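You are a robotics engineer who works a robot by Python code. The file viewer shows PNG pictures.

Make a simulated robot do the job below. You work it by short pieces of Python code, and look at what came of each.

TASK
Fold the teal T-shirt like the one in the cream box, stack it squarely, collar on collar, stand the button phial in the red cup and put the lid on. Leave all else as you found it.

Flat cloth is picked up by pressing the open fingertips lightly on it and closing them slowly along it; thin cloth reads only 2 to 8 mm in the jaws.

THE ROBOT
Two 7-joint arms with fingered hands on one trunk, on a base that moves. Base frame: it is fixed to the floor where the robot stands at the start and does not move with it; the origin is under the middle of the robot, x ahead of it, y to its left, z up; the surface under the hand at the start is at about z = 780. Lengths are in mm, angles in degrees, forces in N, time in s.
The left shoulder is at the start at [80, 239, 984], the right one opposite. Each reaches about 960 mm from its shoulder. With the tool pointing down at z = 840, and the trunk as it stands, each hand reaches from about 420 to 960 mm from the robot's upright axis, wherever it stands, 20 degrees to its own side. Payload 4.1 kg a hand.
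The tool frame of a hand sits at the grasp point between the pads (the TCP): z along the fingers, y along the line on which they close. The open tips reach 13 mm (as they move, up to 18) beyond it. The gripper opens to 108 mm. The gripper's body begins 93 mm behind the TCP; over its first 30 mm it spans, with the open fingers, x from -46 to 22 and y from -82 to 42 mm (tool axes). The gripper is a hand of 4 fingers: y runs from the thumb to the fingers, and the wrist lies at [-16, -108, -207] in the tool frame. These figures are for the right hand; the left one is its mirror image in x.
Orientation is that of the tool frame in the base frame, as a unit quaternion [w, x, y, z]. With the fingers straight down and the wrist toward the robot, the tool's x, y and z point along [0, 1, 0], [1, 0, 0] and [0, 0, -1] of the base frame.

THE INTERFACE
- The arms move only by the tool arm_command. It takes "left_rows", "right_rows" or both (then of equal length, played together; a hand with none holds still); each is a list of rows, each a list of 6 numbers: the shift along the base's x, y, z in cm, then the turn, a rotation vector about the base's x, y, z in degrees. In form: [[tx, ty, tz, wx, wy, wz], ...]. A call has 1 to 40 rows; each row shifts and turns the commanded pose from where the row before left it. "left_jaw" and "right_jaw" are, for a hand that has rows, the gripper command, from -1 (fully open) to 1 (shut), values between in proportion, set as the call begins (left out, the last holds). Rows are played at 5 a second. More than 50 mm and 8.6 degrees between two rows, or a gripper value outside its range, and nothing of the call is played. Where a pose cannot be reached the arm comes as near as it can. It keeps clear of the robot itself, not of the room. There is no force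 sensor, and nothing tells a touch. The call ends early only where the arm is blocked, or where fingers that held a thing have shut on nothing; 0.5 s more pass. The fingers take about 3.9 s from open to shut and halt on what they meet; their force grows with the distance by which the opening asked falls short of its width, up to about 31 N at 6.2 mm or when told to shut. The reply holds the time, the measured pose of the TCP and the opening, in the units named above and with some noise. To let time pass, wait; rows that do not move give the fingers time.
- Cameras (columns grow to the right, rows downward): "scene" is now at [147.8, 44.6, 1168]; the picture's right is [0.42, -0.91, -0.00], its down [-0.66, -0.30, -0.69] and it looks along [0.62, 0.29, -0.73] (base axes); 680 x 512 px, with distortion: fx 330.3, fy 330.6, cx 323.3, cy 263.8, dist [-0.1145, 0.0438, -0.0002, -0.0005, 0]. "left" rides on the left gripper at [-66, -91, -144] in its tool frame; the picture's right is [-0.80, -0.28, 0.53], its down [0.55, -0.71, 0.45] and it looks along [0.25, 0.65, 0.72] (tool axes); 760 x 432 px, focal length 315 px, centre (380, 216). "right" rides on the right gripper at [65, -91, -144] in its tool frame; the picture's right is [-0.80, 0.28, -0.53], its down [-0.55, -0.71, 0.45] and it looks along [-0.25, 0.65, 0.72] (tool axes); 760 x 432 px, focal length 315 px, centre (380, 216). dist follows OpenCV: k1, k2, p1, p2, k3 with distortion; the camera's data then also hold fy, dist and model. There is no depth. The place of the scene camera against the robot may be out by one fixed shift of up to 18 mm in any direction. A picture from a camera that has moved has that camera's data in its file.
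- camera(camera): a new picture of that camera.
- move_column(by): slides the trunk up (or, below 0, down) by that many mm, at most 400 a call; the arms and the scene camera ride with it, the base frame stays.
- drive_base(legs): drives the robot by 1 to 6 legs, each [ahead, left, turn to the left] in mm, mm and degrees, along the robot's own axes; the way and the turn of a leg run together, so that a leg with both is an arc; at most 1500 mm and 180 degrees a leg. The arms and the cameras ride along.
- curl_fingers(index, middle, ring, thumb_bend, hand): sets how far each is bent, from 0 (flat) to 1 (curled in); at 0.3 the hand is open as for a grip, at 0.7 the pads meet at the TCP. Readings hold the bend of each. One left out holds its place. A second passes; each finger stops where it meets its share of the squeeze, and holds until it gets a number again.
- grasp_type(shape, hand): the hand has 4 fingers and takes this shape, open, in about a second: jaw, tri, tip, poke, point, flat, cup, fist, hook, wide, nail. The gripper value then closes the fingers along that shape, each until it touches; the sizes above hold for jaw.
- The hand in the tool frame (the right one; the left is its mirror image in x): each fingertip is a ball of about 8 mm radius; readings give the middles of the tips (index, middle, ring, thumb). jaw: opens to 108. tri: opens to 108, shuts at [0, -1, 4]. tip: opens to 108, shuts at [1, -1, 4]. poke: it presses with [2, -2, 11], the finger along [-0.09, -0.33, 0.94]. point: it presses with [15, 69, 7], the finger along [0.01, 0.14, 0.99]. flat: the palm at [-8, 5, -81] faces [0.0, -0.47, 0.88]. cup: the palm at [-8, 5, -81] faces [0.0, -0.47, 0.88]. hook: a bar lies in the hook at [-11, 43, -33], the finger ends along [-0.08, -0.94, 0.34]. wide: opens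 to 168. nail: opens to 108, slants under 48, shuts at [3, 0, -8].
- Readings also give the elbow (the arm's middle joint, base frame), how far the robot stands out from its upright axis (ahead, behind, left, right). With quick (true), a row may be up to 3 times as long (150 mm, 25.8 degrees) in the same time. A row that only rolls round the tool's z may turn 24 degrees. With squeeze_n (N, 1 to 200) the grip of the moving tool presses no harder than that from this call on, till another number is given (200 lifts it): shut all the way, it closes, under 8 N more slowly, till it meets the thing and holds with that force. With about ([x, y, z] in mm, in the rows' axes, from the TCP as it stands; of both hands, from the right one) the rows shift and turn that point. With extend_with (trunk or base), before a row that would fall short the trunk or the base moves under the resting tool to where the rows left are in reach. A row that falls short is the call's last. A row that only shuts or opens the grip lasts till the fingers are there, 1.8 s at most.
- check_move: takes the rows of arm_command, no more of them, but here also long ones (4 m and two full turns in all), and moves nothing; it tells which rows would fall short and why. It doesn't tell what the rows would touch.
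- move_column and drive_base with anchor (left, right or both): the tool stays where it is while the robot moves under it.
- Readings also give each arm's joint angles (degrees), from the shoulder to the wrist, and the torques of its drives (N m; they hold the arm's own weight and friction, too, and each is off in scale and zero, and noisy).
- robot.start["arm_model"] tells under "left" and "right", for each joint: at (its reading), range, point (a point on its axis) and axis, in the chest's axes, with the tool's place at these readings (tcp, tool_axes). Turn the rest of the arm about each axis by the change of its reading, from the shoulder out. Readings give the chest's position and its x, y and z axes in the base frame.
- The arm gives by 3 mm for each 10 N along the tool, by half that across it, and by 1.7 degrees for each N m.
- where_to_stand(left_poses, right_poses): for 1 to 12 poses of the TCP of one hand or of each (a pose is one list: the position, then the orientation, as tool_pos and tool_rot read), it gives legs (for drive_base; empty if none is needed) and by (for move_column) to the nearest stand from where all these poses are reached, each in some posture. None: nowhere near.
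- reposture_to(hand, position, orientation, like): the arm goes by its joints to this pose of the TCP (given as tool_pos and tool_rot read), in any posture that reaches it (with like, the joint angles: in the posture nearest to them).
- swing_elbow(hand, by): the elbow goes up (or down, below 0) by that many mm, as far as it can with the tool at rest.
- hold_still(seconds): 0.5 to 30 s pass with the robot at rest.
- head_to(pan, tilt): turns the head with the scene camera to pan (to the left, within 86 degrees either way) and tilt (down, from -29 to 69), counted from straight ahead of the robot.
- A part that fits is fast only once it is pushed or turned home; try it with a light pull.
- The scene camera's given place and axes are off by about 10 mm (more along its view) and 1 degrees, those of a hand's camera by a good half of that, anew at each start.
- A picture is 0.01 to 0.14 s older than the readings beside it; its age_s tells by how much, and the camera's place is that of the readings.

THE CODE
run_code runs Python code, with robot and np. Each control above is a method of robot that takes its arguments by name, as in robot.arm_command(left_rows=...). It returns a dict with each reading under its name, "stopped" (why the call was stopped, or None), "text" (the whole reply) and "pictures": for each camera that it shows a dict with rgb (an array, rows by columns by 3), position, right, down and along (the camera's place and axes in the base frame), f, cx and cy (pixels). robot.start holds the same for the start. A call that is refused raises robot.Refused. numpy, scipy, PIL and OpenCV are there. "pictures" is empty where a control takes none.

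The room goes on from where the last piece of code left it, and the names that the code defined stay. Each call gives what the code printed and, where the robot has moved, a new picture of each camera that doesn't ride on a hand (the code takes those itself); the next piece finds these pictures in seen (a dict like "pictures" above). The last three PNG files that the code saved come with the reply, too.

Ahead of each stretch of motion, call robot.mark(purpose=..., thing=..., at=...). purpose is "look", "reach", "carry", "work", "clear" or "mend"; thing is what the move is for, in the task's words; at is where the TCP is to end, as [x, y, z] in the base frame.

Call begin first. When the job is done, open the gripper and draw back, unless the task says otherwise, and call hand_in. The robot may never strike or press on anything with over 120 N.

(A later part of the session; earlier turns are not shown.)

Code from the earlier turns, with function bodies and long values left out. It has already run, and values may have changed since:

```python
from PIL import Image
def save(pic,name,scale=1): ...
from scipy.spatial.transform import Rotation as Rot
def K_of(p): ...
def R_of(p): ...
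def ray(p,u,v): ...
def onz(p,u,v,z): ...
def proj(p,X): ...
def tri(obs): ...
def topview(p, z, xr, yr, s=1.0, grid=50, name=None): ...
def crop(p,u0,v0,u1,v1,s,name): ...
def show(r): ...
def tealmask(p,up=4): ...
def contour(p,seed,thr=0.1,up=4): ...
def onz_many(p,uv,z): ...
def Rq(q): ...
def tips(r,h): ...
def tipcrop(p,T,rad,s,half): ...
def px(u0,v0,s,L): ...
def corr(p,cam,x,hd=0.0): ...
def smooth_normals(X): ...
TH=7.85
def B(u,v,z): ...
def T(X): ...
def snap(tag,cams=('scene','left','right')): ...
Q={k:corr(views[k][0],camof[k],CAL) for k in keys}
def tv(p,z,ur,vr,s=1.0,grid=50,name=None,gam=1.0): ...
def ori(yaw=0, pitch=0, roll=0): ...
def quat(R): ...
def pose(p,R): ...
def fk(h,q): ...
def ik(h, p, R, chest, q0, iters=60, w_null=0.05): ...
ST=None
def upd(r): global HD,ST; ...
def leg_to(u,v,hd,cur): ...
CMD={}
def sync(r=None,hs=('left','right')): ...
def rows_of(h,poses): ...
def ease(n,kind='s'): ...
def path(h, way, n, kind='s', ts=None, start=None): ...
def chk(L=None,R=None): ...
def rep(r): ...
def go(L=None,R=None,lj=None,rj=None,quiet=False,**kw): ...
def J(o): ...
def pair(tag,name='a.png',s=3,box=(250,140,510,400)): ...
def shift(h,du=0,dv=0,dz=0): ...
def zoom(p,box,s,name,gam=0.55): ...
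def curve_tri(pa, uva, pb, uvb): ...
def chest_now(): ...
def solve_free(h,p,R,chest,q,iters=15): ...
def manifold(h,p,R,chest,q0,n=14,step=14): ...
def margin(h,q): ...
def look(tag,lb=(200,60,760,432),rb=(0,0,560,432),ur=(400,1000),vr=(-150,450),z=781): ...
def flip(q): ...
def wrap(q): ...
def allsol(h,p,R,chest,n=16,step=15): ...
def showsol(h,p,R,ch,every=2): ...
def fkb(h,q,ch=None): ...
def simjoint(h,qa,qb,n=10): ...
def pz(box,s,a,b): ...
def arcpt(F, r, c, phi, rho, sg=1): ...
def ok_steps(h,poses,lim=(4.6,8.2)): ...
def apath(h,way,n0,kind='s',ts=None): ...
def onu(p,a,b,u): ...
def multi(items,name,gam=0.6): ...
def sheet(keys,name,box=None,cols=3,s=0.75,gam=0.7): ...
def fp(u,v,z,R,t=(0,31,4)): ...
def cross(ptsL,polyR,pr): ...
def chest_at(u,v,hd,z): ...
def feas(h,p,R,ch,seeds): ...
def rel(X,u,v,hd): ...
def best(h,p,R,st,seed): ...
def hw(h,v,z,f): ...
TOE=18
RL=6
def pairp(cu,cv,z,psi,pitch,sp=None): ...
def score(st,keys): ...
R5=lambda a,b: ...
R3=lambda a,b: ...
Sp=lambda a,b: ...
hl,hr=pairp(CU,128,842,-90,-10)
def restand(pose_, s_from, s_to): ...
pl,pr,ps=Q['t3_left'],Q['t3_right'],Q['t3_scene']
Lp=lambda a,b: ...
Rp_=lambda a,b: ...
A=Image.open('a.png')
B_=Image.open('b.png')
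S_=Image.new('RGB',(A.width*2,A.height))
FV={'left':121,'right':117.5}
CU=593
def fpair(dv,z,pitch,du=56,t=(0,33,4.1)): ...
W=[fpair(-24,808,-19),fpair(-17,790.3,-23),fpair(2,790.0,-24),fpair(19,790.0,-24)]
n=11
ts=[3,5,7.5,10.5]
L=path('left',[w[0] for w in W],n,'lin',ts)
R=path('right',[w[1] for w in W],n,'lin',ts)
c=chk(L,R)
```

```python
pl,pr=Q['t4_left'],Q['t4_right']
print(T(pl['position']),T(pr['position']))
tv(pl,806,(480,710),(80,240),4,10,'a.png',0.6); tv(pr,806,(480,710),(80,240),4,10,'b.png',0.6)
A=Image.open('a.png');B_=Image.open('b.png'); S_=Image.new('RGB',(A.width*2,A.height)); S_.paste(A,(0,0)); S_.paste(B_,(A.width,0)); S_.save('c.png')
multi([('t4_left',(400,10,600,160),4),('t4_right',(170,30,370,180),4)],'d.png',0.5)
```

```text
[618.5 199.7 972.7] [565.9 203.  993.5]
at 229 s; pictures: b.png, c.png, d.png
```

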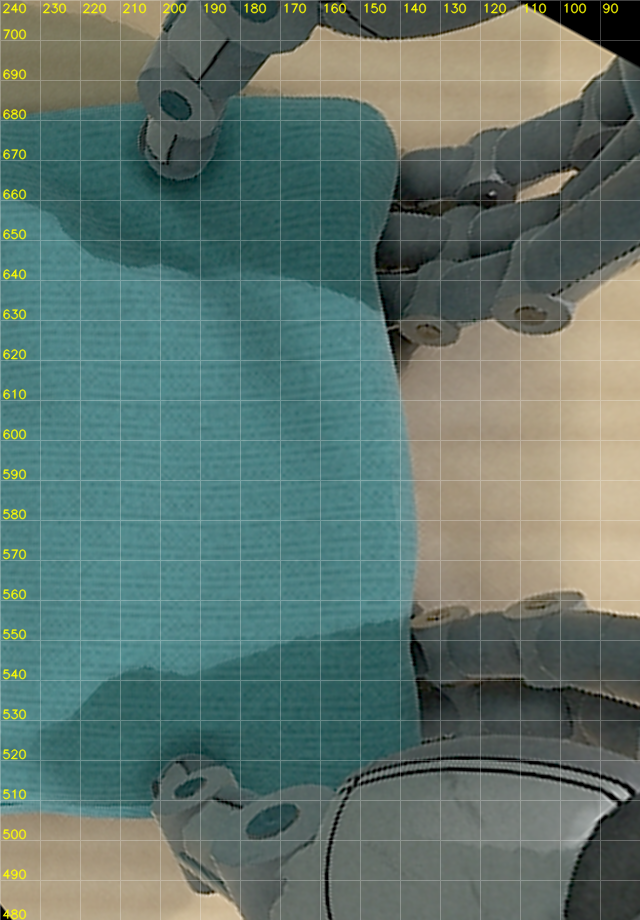

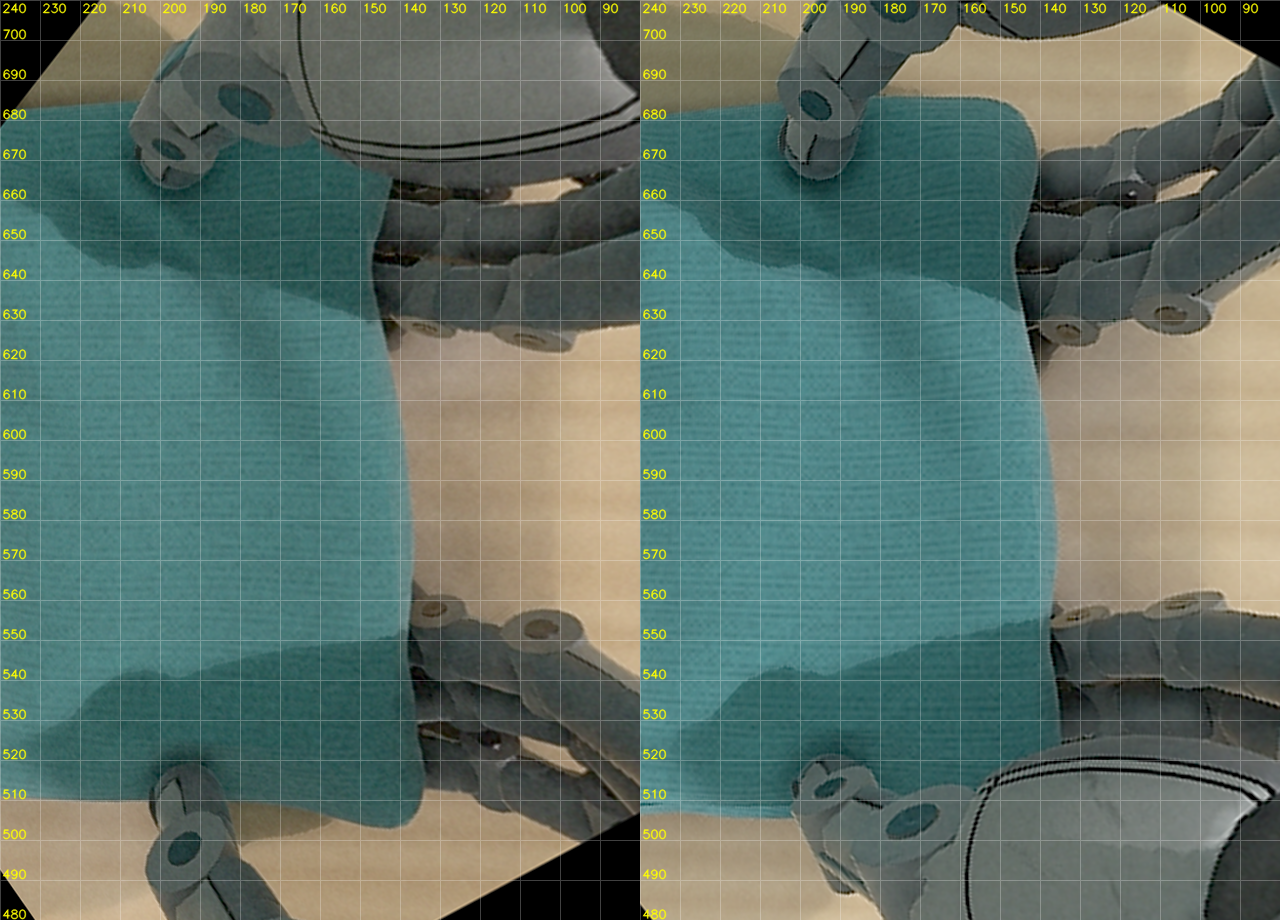

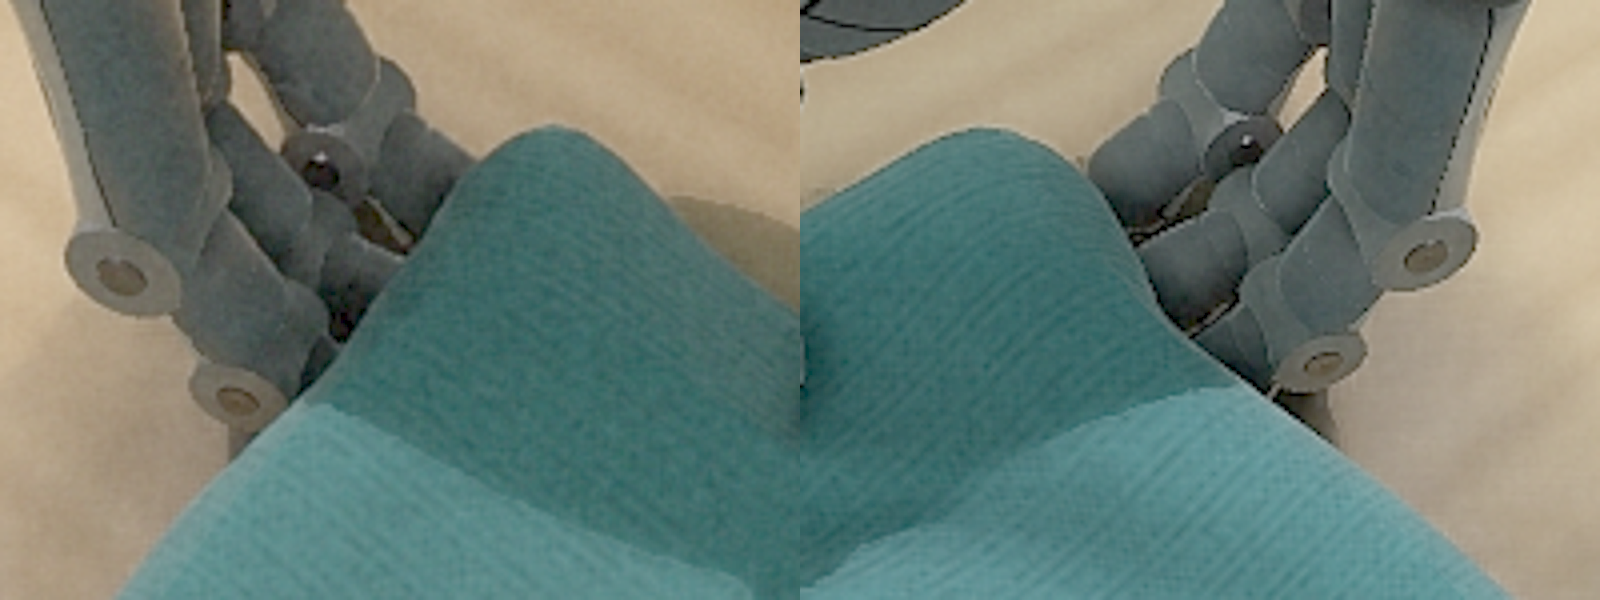

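```python
pl,pr=Q['t4_left'],Q['t4_right']
Lp=lambda a,b:(pl,200+a/2.3,b/2.3); Rp_=lambda a,b:(pr,a/2.3,b/2.3)
pt,Rt=np.array(ST['right_tool_pos']),Rq(ST['right_tool_rot'])
for nm,a,b in [('index distal',(596,252),(878,466)),('index middle',(530,181),(930,402)),('thumb distal',(1026,196),(825,750)),('thumb mid',(1055,20),(901,710))]:
    X,res=tri([Lp(*a),Rp_(*b)]); print(nm,T(X),res,'tool',(Rt.T@(X-pt)).round())
```

```text
index distal [555.2 128.3 800.2] [0.7 0.7] tool [16. 41. -9.]
index middle [559.2 114.2 823.2] [0.6 0.6] tool [ 18.  45. -36.]
thumb distal [522.4 194.9 839.9] [0.4 0.4] tool [  6. -42. -17.]
thumb mid [527.5 183.9 875.5] [0.6 0.6] tool [ 11. -46. -54.]
at 229 s; pictures: none, as the robot has not moved
```

```python
def fpair2(dv,z,pitch,roll,y,du=57):
    Rl=ori(-90-TOE,pitch,-roll); Rr=ori(-90+TOE,pitch,roll)
    return fp(CU+du,FV['left']+dv-2,z,Rl,(0,y,4.1)),fp(CU-du,FV['right']+dv-1.5,z,Rr,(0,y,4.1))
W=[]
for i,(dv,z,pi,ro) in enumerate([(19.5,790.8,-28,7.5),(20,791.2,-32,9),(21,791.5,-34,10),(22,791.6,-34,10),(23,792,-34,10),(24,793,-34,10),(25,795,-34,10),(26,797,-34,10),(27,799,-34,10),(27,800,-34,10)]):
    W.append(fpair2(dv,z,pi,ro,max(9,33-2.8*(i+1))))
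L=[w[0] for w in W]; R=[w[1] for w in W]
c=chk(L,R)
if 'every row' in c['text']:
    r=go(L=L,R=R,lj=1,rj=1,squeeze_n=22)
    look('t5',lb=(200,0,760,432),ur=(440,760),vr=(-20,400),z=790)
```

```text
left_rows 10 max step 0.34 4.27
right_rows 10 max step 0.34 4.27
every row is in reach
left fingertips at the last pose, as now bent (base frame): [[612.0, 217.0, 788.0], [630.0, 215.0, 785.0], [647.0, 211.0, 786.0], [633.0, 270.0, 824.0]]
right fingertips at the last pose, as now bent (base frame): [[527.0, 202.0, 788.0], [510.0, 195.0, 785.0], [495.0, 187.0, 786.0], [493.0, 246.0, 824.0]]
t 231.2 stopped None
left uvz [651.9 154.5 807.9] err [-0.4  3.8 -0.5] rerr [-0.8 -0.1  0.1] open 0.0 elbow [ 500.  352. 1211.] q [62, 7, -84, 31, 89, -63, -38]
    tips [[-9.3, 2.6, 5.4], [8.0, 4.6, 5.2], [26.5, 2.2, 1.3], [-0.6, -14.6, 3.7]] z [803.3 800.  801.9 812.9]
right uvz [533.3 148.4 807.7] err [-0.5  0.6 -0.7] rerr [0.2 0.1 0.1] open 0.0 elbow [ 150.   73. 1056.] q [27, 4, -46, 77, 18, -83, 98]
    tips [[12.1, 1.9, 3.5], [-8.9, 6.2, 4.8], [-27.0, 1.2, -0.1], [0.1, -15.3, 3.2]] z [805.5 799.  803.3 813.7]
at 231 s; pictures: scene, a.png, b.png, c.png
```

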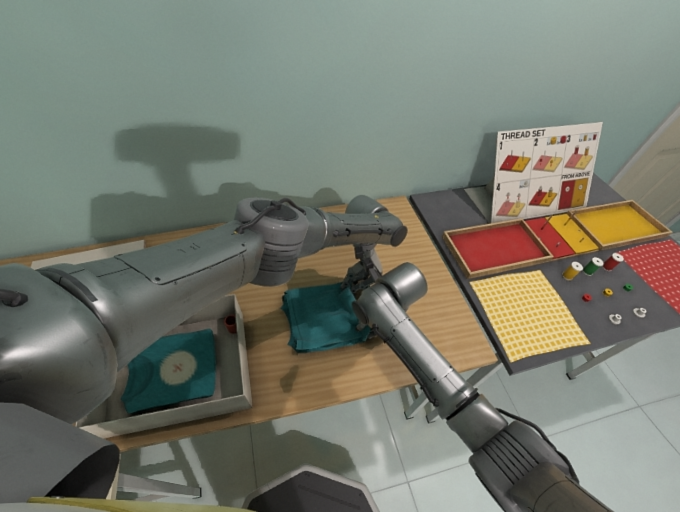

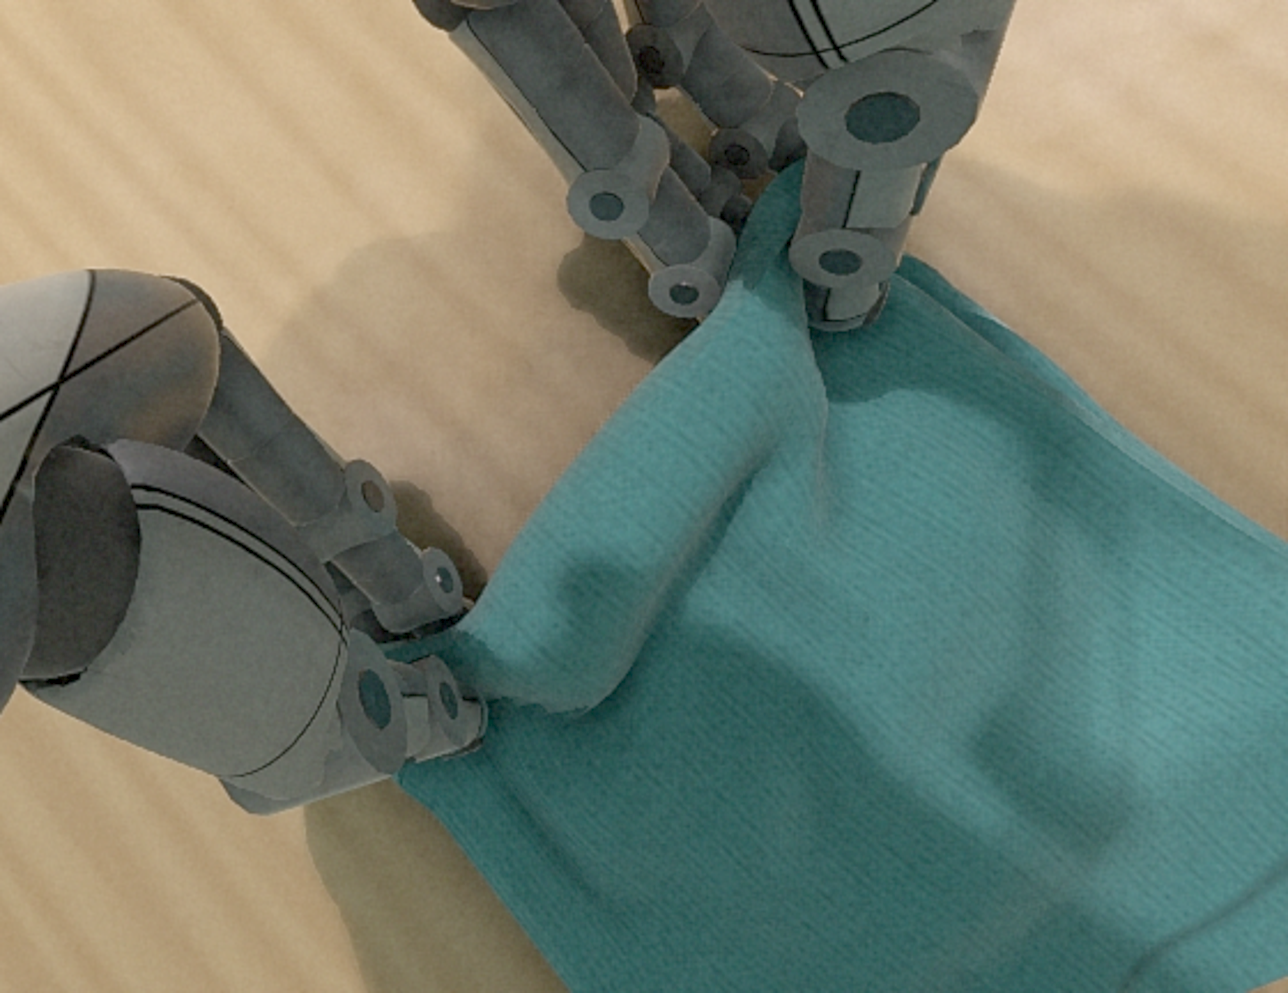

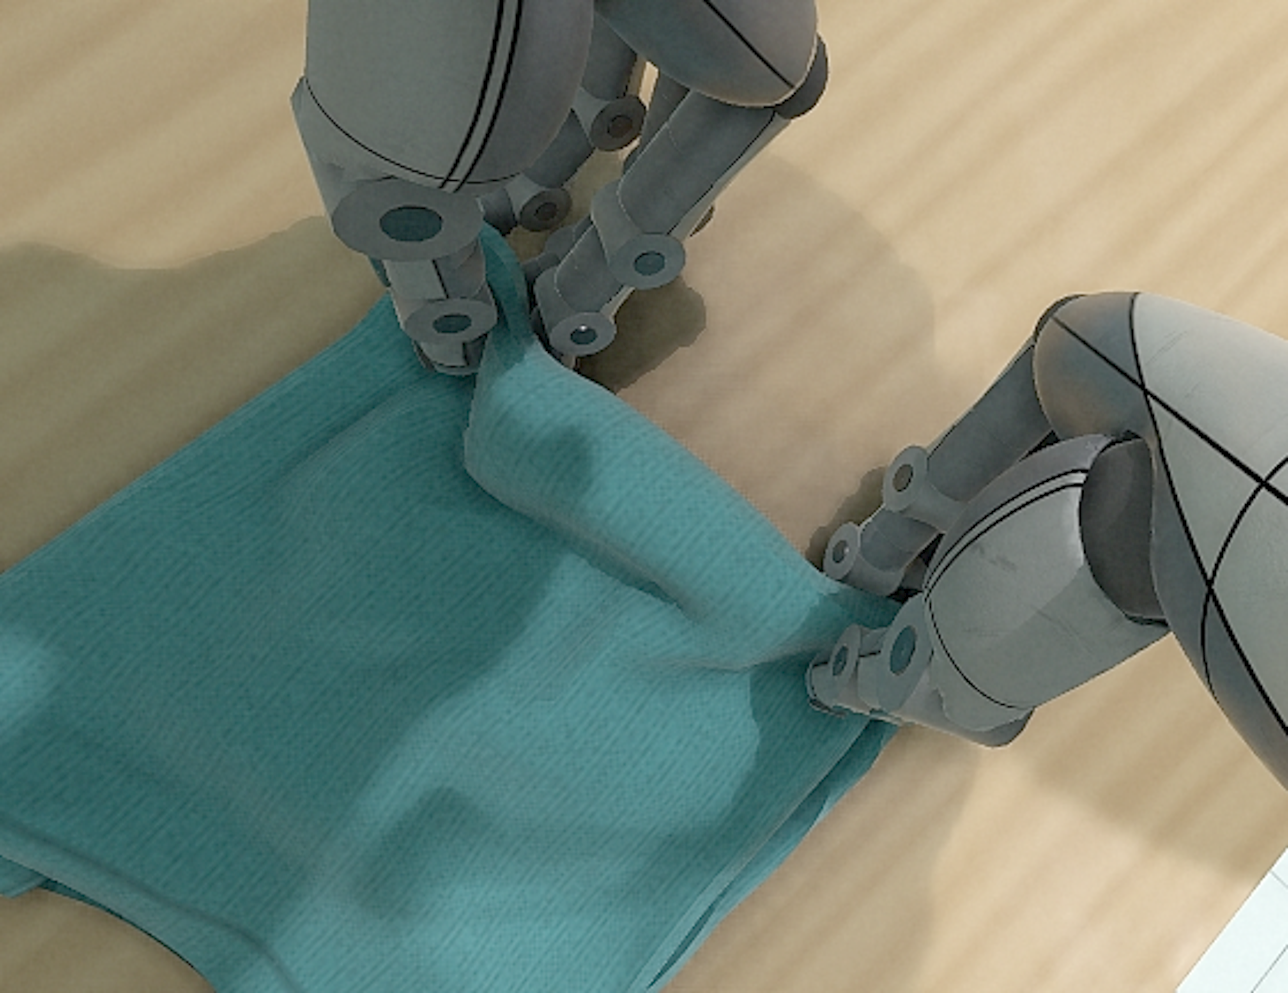

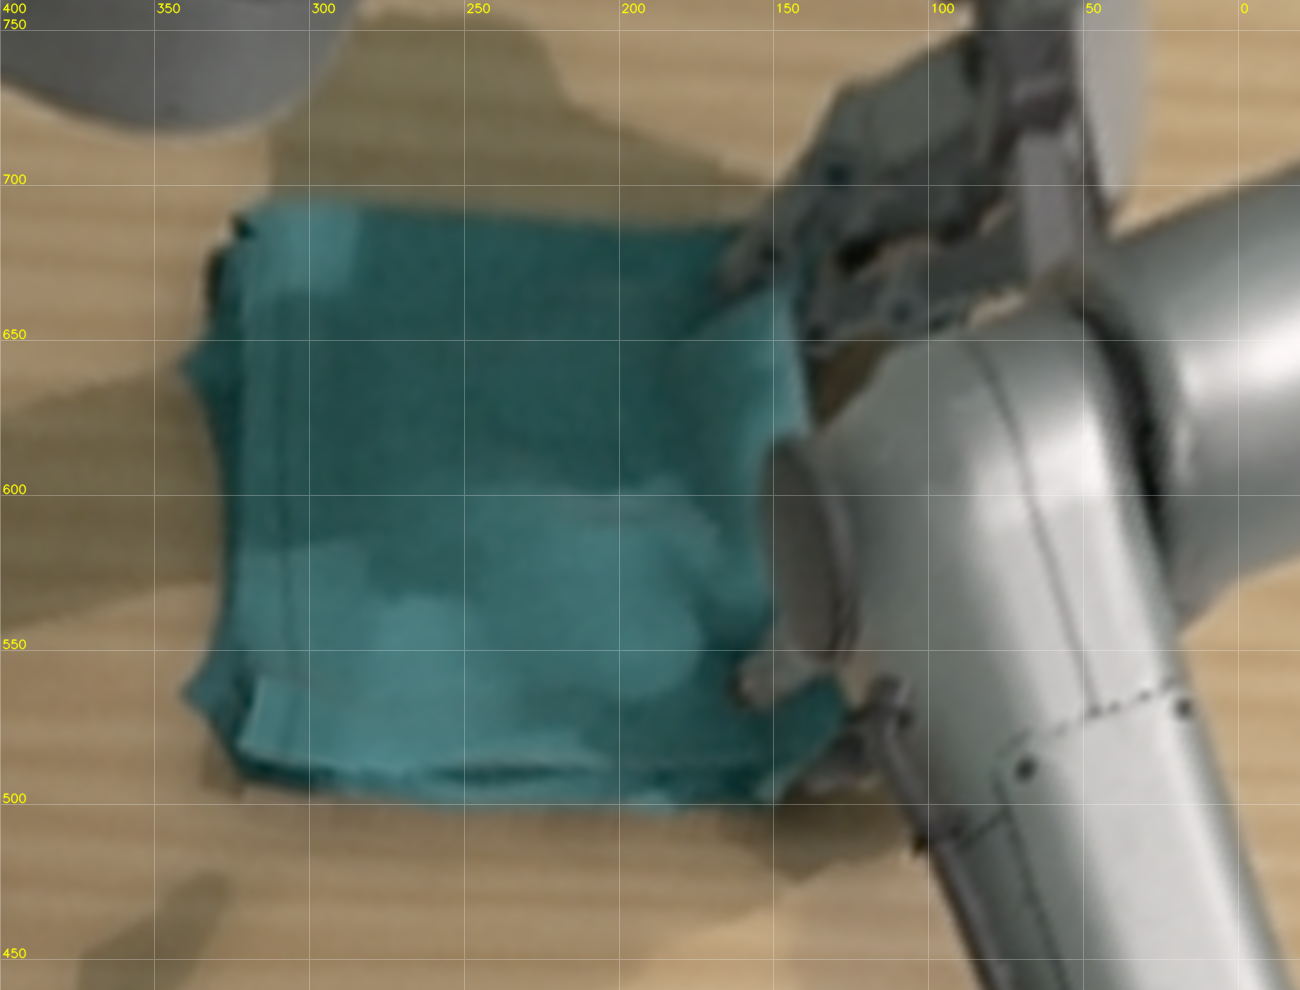

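```python
def pr2(cu,cv,z,psi,pitch,toe=12,roll=6,sp=124):
    a=np.radians(psi); l=np.array([-np.sin(a),np.cos(a)])*sp/2
    return (B(cu+l[0],cv+l[1],z),ori(psi-toe,pitch,-roll)),(B(cu-l[0],cv-l[1],z),ori(psi+toe,pitch,roll))
def both(W,n,kind='s',ts=None):
    if ts is None:
        c=np.array([(CMD['left'][0]+CMD['right'][0])/2]+[(w[0][0]+w[1][0])/2 for w in W]); Rs=Rot.from_matrix([CMD['left'][1]]+[w[0][1] for w in W])
        ts=np.cumsum(np.maximum(np.linalg.norm(np.diff(c,axis=0),axis=1),np.degrees((Rs[1:]*Rs[:-1].inv()).magnitude())*4))
    return path('left',[w[0] for w in W],n,kind,np.array(ts,float)),path('right',[w[1] for w in W],n,kind,np.array(ts,float))
W=[pr2(593,160,845,-90,-28,17,9,121),pr2(593,185,915,-90,-15,16,7,123),pr2(595,205,1000,-86,-5,14,6),pr2(603,205,1070,-75,0,13),pr2(612,195,1125,-60,0)]
L,R=both(W,18)
c=chk(L,R)
print([round(np.linalg.norm(a[0]-b[0])) for a,b in zip(L,R)])
if 'every row' in c['text']:
    robot.mark(purpose='carry',thing='teal T-shirt (folded packet)',at=R[-1][0].round().tolist())
    r=go(L=L,R=R)
    snap('t6'); zoom(Q['t6_left'],(200,0,760,432),2.3,'a.png',0.6); zoom(Q['t6_right'],(0,0,560,432),2.3,'b.png',0.6); zoom(Q['t6_scene'],(220,120,480,380),4,'c.png',0.7)
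```

```text
left_rows 18 max step 2.63 4.56
right_rows 18 max step 2.58 4.03
every row is in reach
left fingertips at the last pose, as now bent (base frame): [[618.0, 314.0, 1123.0], [635.0, 319.0, 1120.0], [651.0, 330.0, 1122.0], [619.0, 333.0, 1121.0]]
right fingertips at the last pose, as now bent (base frame): [[540.0, 247.0, 1121.0], [529.0, 229.0, 1119.0], [514.0, 219.0, 1122.0], [520.0, 249.0, 1121.0]]
[119, 120, 121, 122, 122, 123, 123, 123, 123, 124, 124, 125, 124, 124, 123, 123, 124, 124]
t 236.2 stopped None
left uvz [ 663.8  231.5 1125.3] err [-1.9  5.5  0.3] rerr [-0.5 -0.6  0.1] open 0.0 elbow [ 596.  687. 1352.] q [58, 65, -65, 119, 66, -49, 31]
    tips [[-10.5, 2.0, 4.3], [8.9, 5.6, 5.8], [26.5, 2.2, 1.3], [-0.4, -13.5, 4.8]] z [1122.1 1118.7 1121.5 1120.4]
right uvz [ 557.8  165.  1124.4] err [-0.5  1.  -0.6] rerr [ 0.1  0.2 -0.1] open 0.0 elbow [ 297.  -82. 1354.] q [80, 27, -85, 118, 44, -99, 127]
    tips [[9.2, 4.5, 5.2], [-9.1, 6.6, 5.9], [-27.0, 1.2, -0.1], [-0.1, -12.8, 4.5]] z [1120.2 1117.6 1121.7 1120. ]
at 236 s; pictures: scene, a.png, b.png, c.png
```

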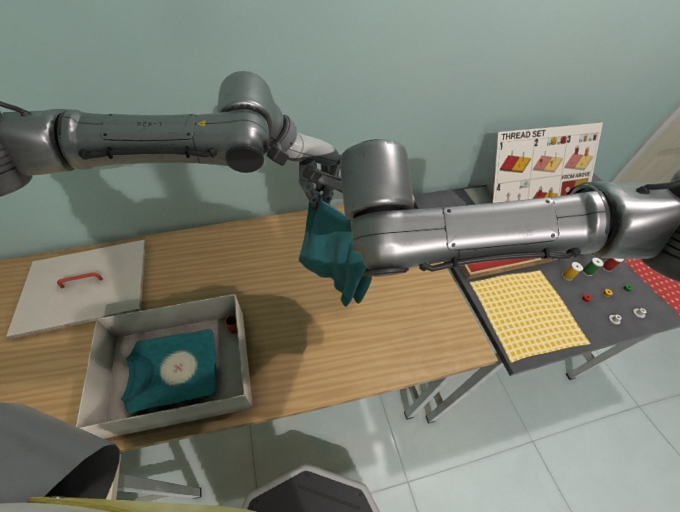

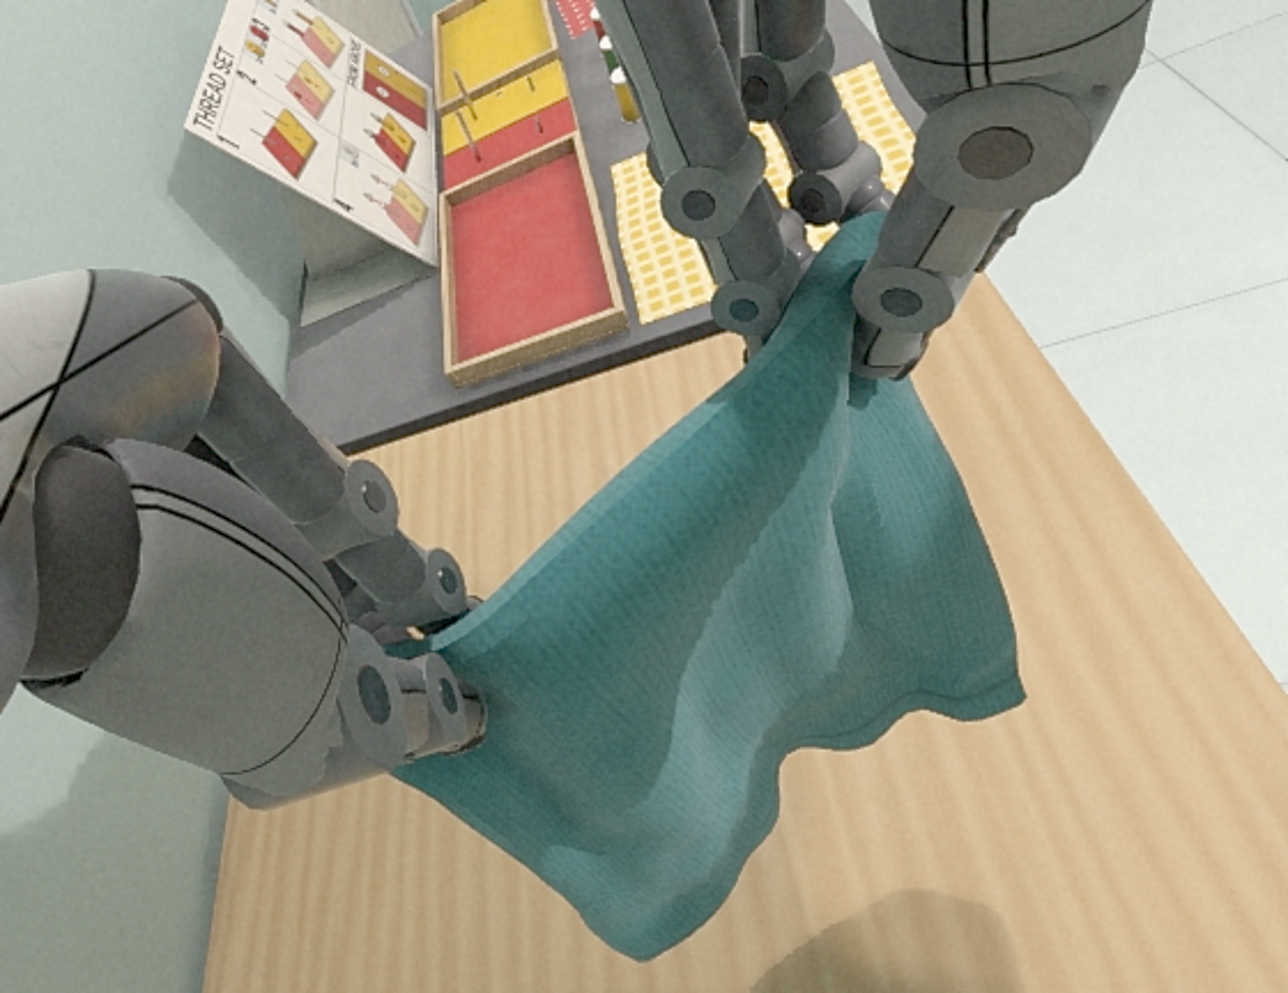

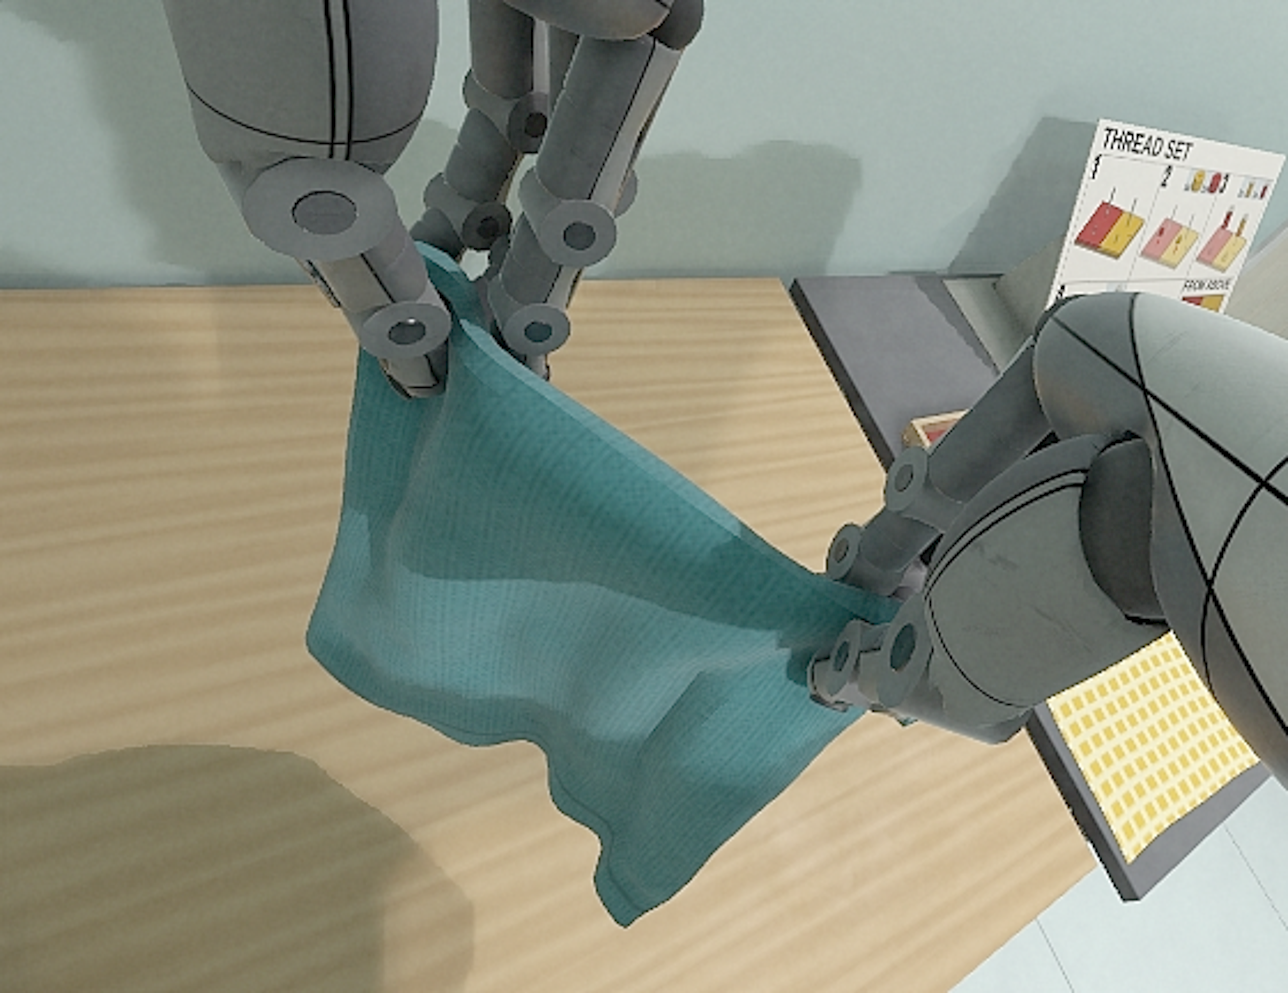

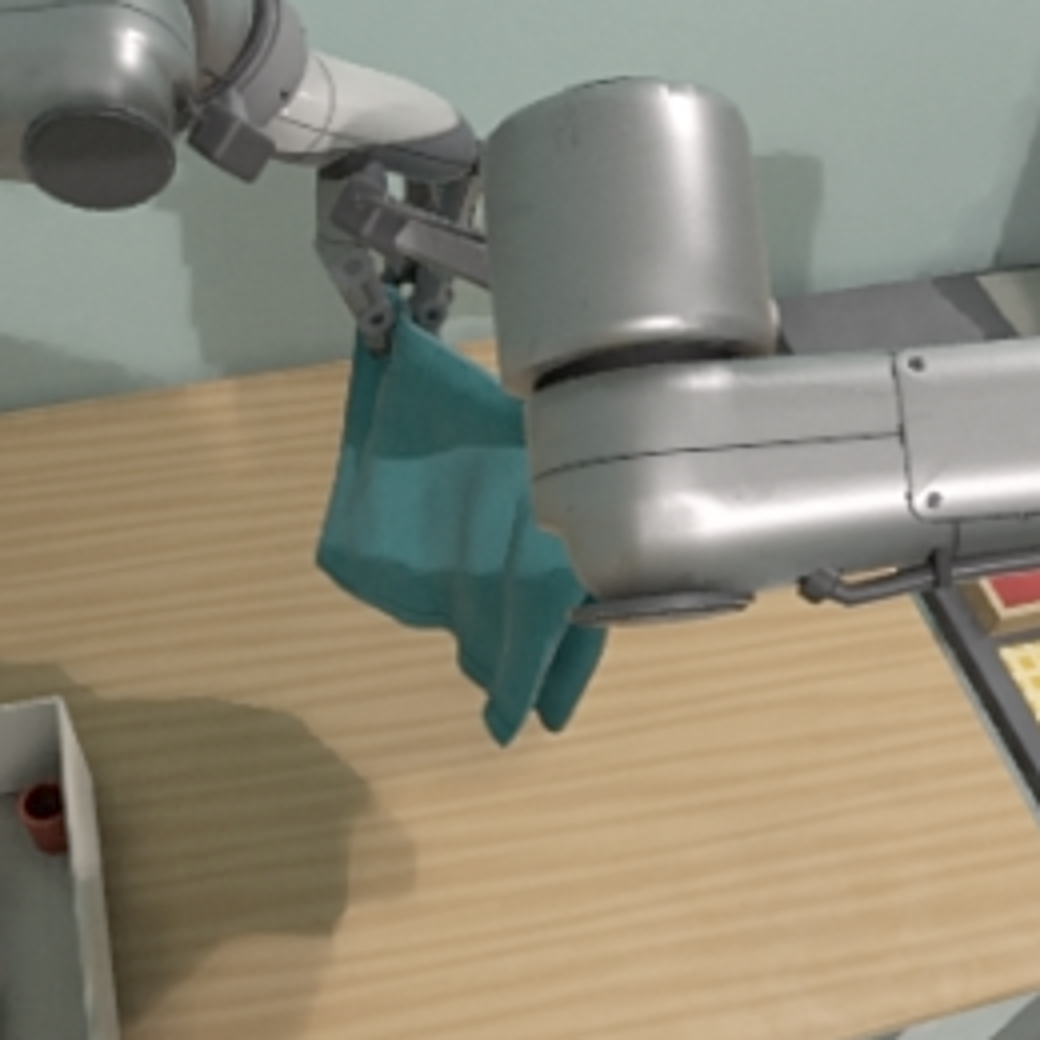

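```python
pl,pr,ps=Q['t6_left'],Q['t6_right'],Q['t6_scene']
Lp=lambda a,b:(pl,200+a/2.3,b/2.3); Rp_=lambda a,b:(pr,a/2.3,b/2.3); Sp=lambda a,b:(ps,220+a/4,120+b/4)
for nm,obs in [('hem near',[Lp(1024,697),Rp_(625,925),Sp(507,745)]),('hem far',[Lp(645,958),Rp_(308,645),Sp(318,562)]),('hem mid',[Lp(790,752),Rp_(535,742),Sp(452,630)])]:
    X,res=tri(obs); print(nm,T(X),res)
print([T(onz(*Sp(555,730),z)) for z in (900,915,930)])
print(ST['robot x, y, heading'],ST['chest position'],ST['stands out'])
```

```text
hem near [515.3 210.3 956.1] [2.1 2.  4.1]
hem far [657.3 283.3 958.4] [1.7 1.6 3.1]
hem mid [592.3 220.3 958.8] [1.5 2.3 3.5]
[array([550.3, 163.3, 900. ]), array([541.9, 167.4, 915. ]), array([533.5, 171.6, 930. ])]
[-13.9, 405.6, -23.1] [-8.5, 403.4, 1391.2] [690.0, 290.0, 600.0, 350.0]
at 236 s; pictures: none, as the robot has not moved
```

```python
leg=leg_to(60,200,45,ST['robot x, y, heading']); print(leg)
robot.mark(purpose='carry',thing='teal T-shirt (to the cream box)',at=B(528,700,1070).round().tolist())
r=upd(robot.drive_base(legs=[leg])); sync(); rep(r)
x,y,hd=r['robot x, y, heading']; print(T([x,y,0]),hd-TH,r['stands out'])
snap('t7'); zoom(Q['t7_left'],(200,0,760,432),2.3,'a.png',0.6); zoom(Q['t7_right'],(0,0,560,432),2.3,'b.png',0.6); zoom(Q['t7_scene'],(160,100,560,420),3.2,'c.png',0.7)
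```

```text
[-7.192969332101205, -220.18592959884325, 75.95]
t 240.8 stopped None
left uvz [ 369.2  767.8 1125.3] err [0. 0. 0.] rerr [0. 0. 0.] open 0.0 elbow [ -90.  807. 1352.] q [58, 65, -65, 119, 66, -49, 31]
    tips [[-10.5, 2.0, 4.3], [8.9, 5.6, 5.8], [26.5, 2.2, 1.3], [-0.4, -13.5, 4.8]] z [1122.1 1118.7 1121.4 1120.4]
right uvz [ 409.8  649.5 1124.4] err [0. 0. 0.] rerr [0. 0. 0.] open 0.0 elbow [ 590.  339. 1354.] q [80, 27, -85, 118, 44, -99, 127]
    tips [[9.2, 4.5, 5.2], [-9.1, 6.6, 5.9], [-27.0, 1.2, -0.1], [-0.1, -12.8, 4.5]] z [1120.2 1117.6 1121.7 1120. ]
[ 60.6 200.8   0. ] 45.55 [690.0, 290.0, 600.0, 350.0]
at 241 s; pictures: scene, a.png, b.png, c.png
```

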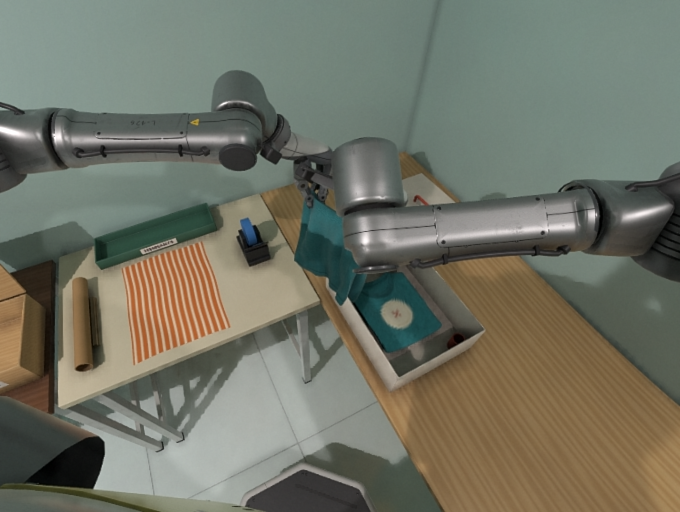

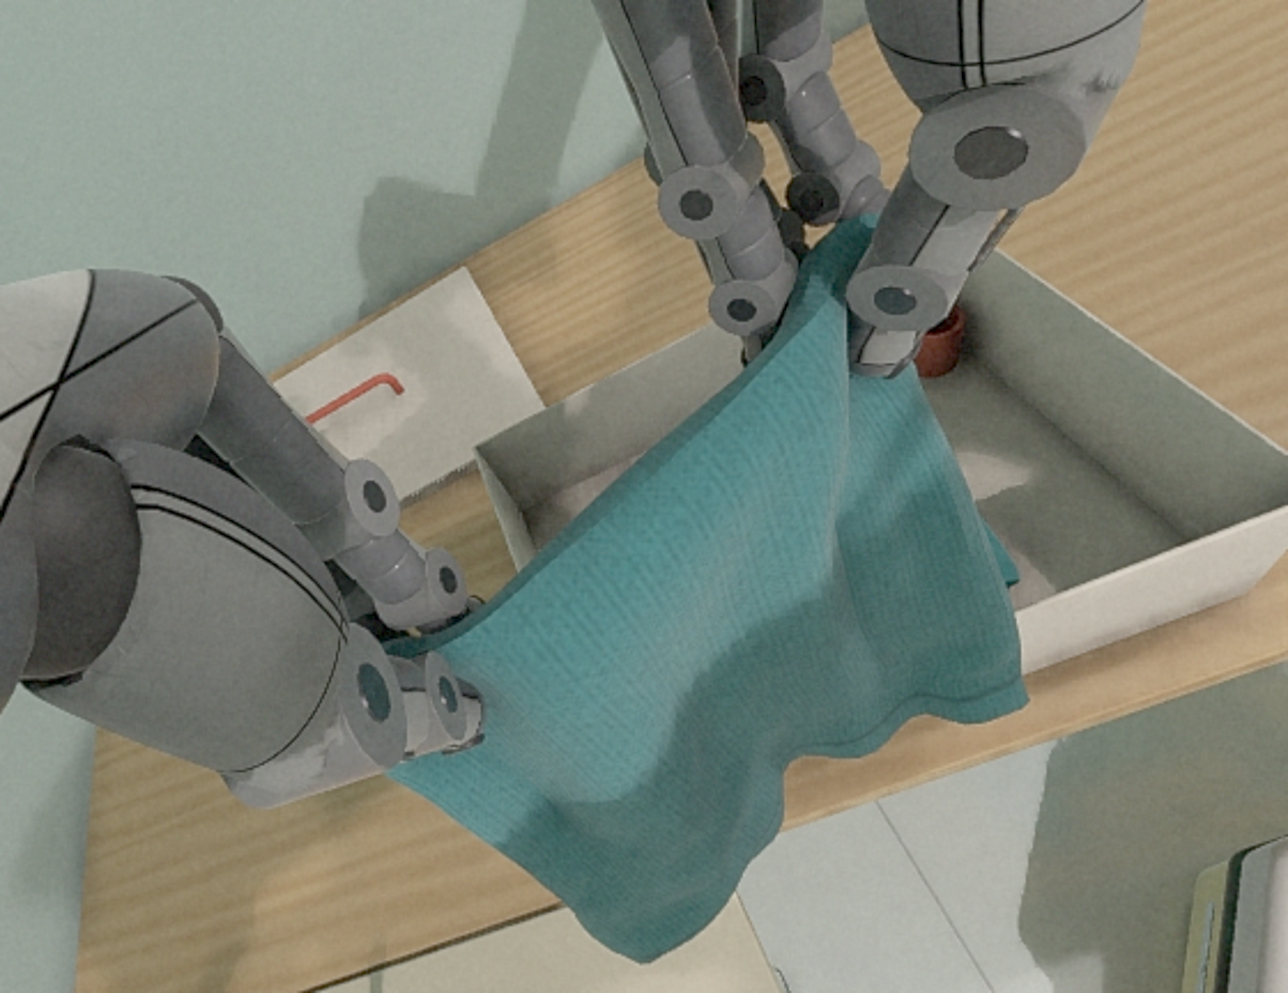

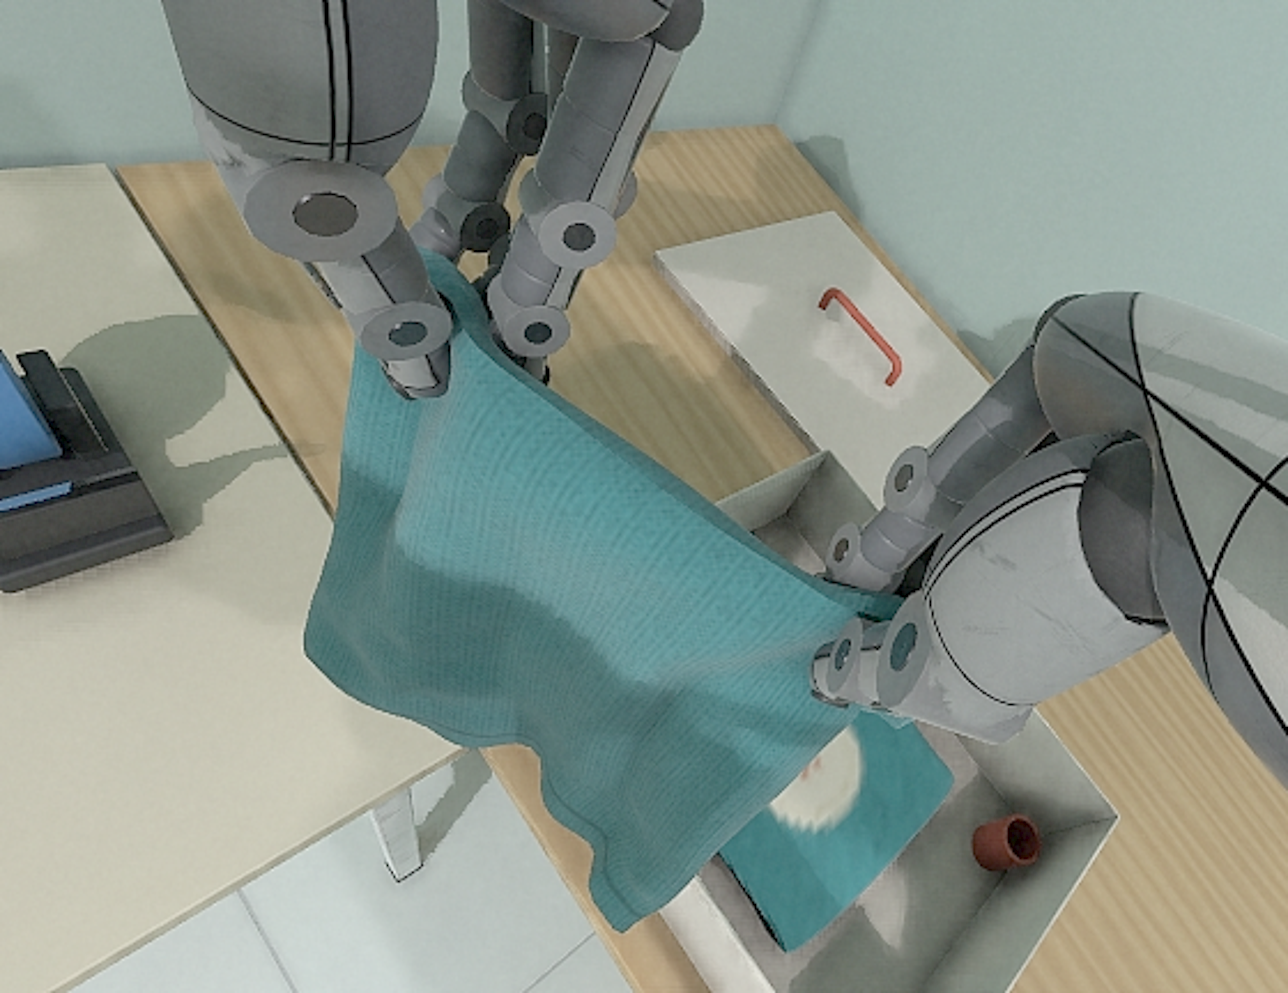

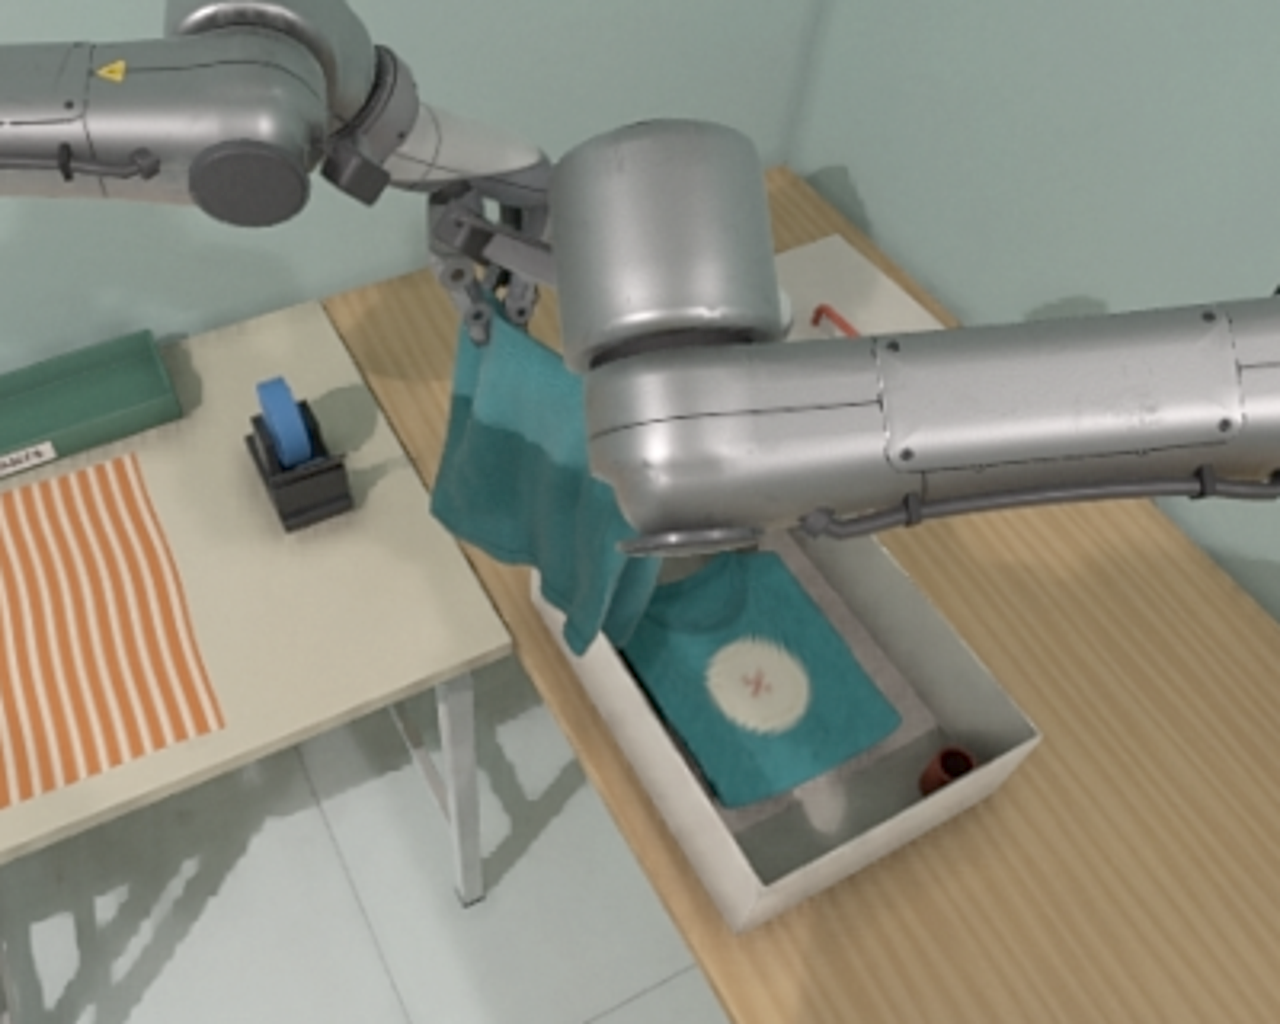

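```python
tv(Q['t7_scene'],797,(380,700),(420,820),3,20,'d.png',0.8)
W=[pr2(450,712,1128,45,5),pr2(512,716,1124,78,15),pr2(528,716,1095,90,22)]
L,R=both(W,17)
sv=dict(CMD)
W2=[pr2(528,700,1030,90,22),pr2(528,620,920,90,15),pr2(528,540,825,90,2)]
c=chk(L+[w[0] for w in W2],R+[w[1] for w in W2])
print([round(np.linalg.norm(a[0]-b[0])) for a,b in zip(L,R)])
if 'every row' in c['text'] and ok_steps('left',L) and ok_steps('right',R):
    r=go(L=L,R=R)
    snap('t8'); zoom(Q['t8_left'],(200,0,760,432),2.3,'a.png',0.6); zoom(Q['t8_right'],(0,0,560,432),2.3,'b.png',0.6); zoom(Q['t8_scene'],(200,100,560,420),3.2,'c.png',0.7)
```

```text
left_rows 20 max step 13.6 13.0
right_rows 20 max step 13.6 13.0
every row is in reach
left fingertips at the last pose, as now bent (base frame): [[399.0, 600.0, 822.0], [380.0, 605.0, 818.0], [361.0, 603.0, 821.0], [387.0, 585.0, 820.0]]
right fingertips at the last pose, as now bent (base frame): [[499.0, 616.0, 821.0], [516.0, 625.0, 818.0], [535.0, 626.0, 822.0], [515.0, 604.0, 821.0]]
[125, 125, 125, 124, 124, 124, 124, 124, 123, 123, 124, 124, 124, 124, 124, 124, 124]
t 245.8 stopped None
left uvz [ 466.3  716.7 1094.7] err [ 0.3  0.7 -0.3] rerr [-0.1  0.1  0.1] open 0.0 elbow [ 101.  719. 1201.] q [54, 26, -73, 108, 1, -111, 108]
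    tips [[-10.3, 4.5, 5.0], [6.5, 5.8, 6.9], [27.2, 1.2, 0.8], [0.0, -13.5, 4.9]] z [1092.7 1089.9 1091.8 1085.1]
right uvz [ 590.3  716.6 1094.6] err [ 0.3  0.6 -0.4] rerr [-0.1 -0.2 -0.1] open 0.0 elbow [ 651.  238. 1394.] q [81, 45, -105, 87, 45, 6, 51]
    tips [[9.2, 4.5, 5.2], [-9.1, 6.6, 5.9], [-27.0, 1.2, -0.1], [0.5, -11.8, 4.4]] z [1092.3 1090.8 1092.6 1086.2]
at 246 s; pictures: scene, a.png, b.png, c.png
```

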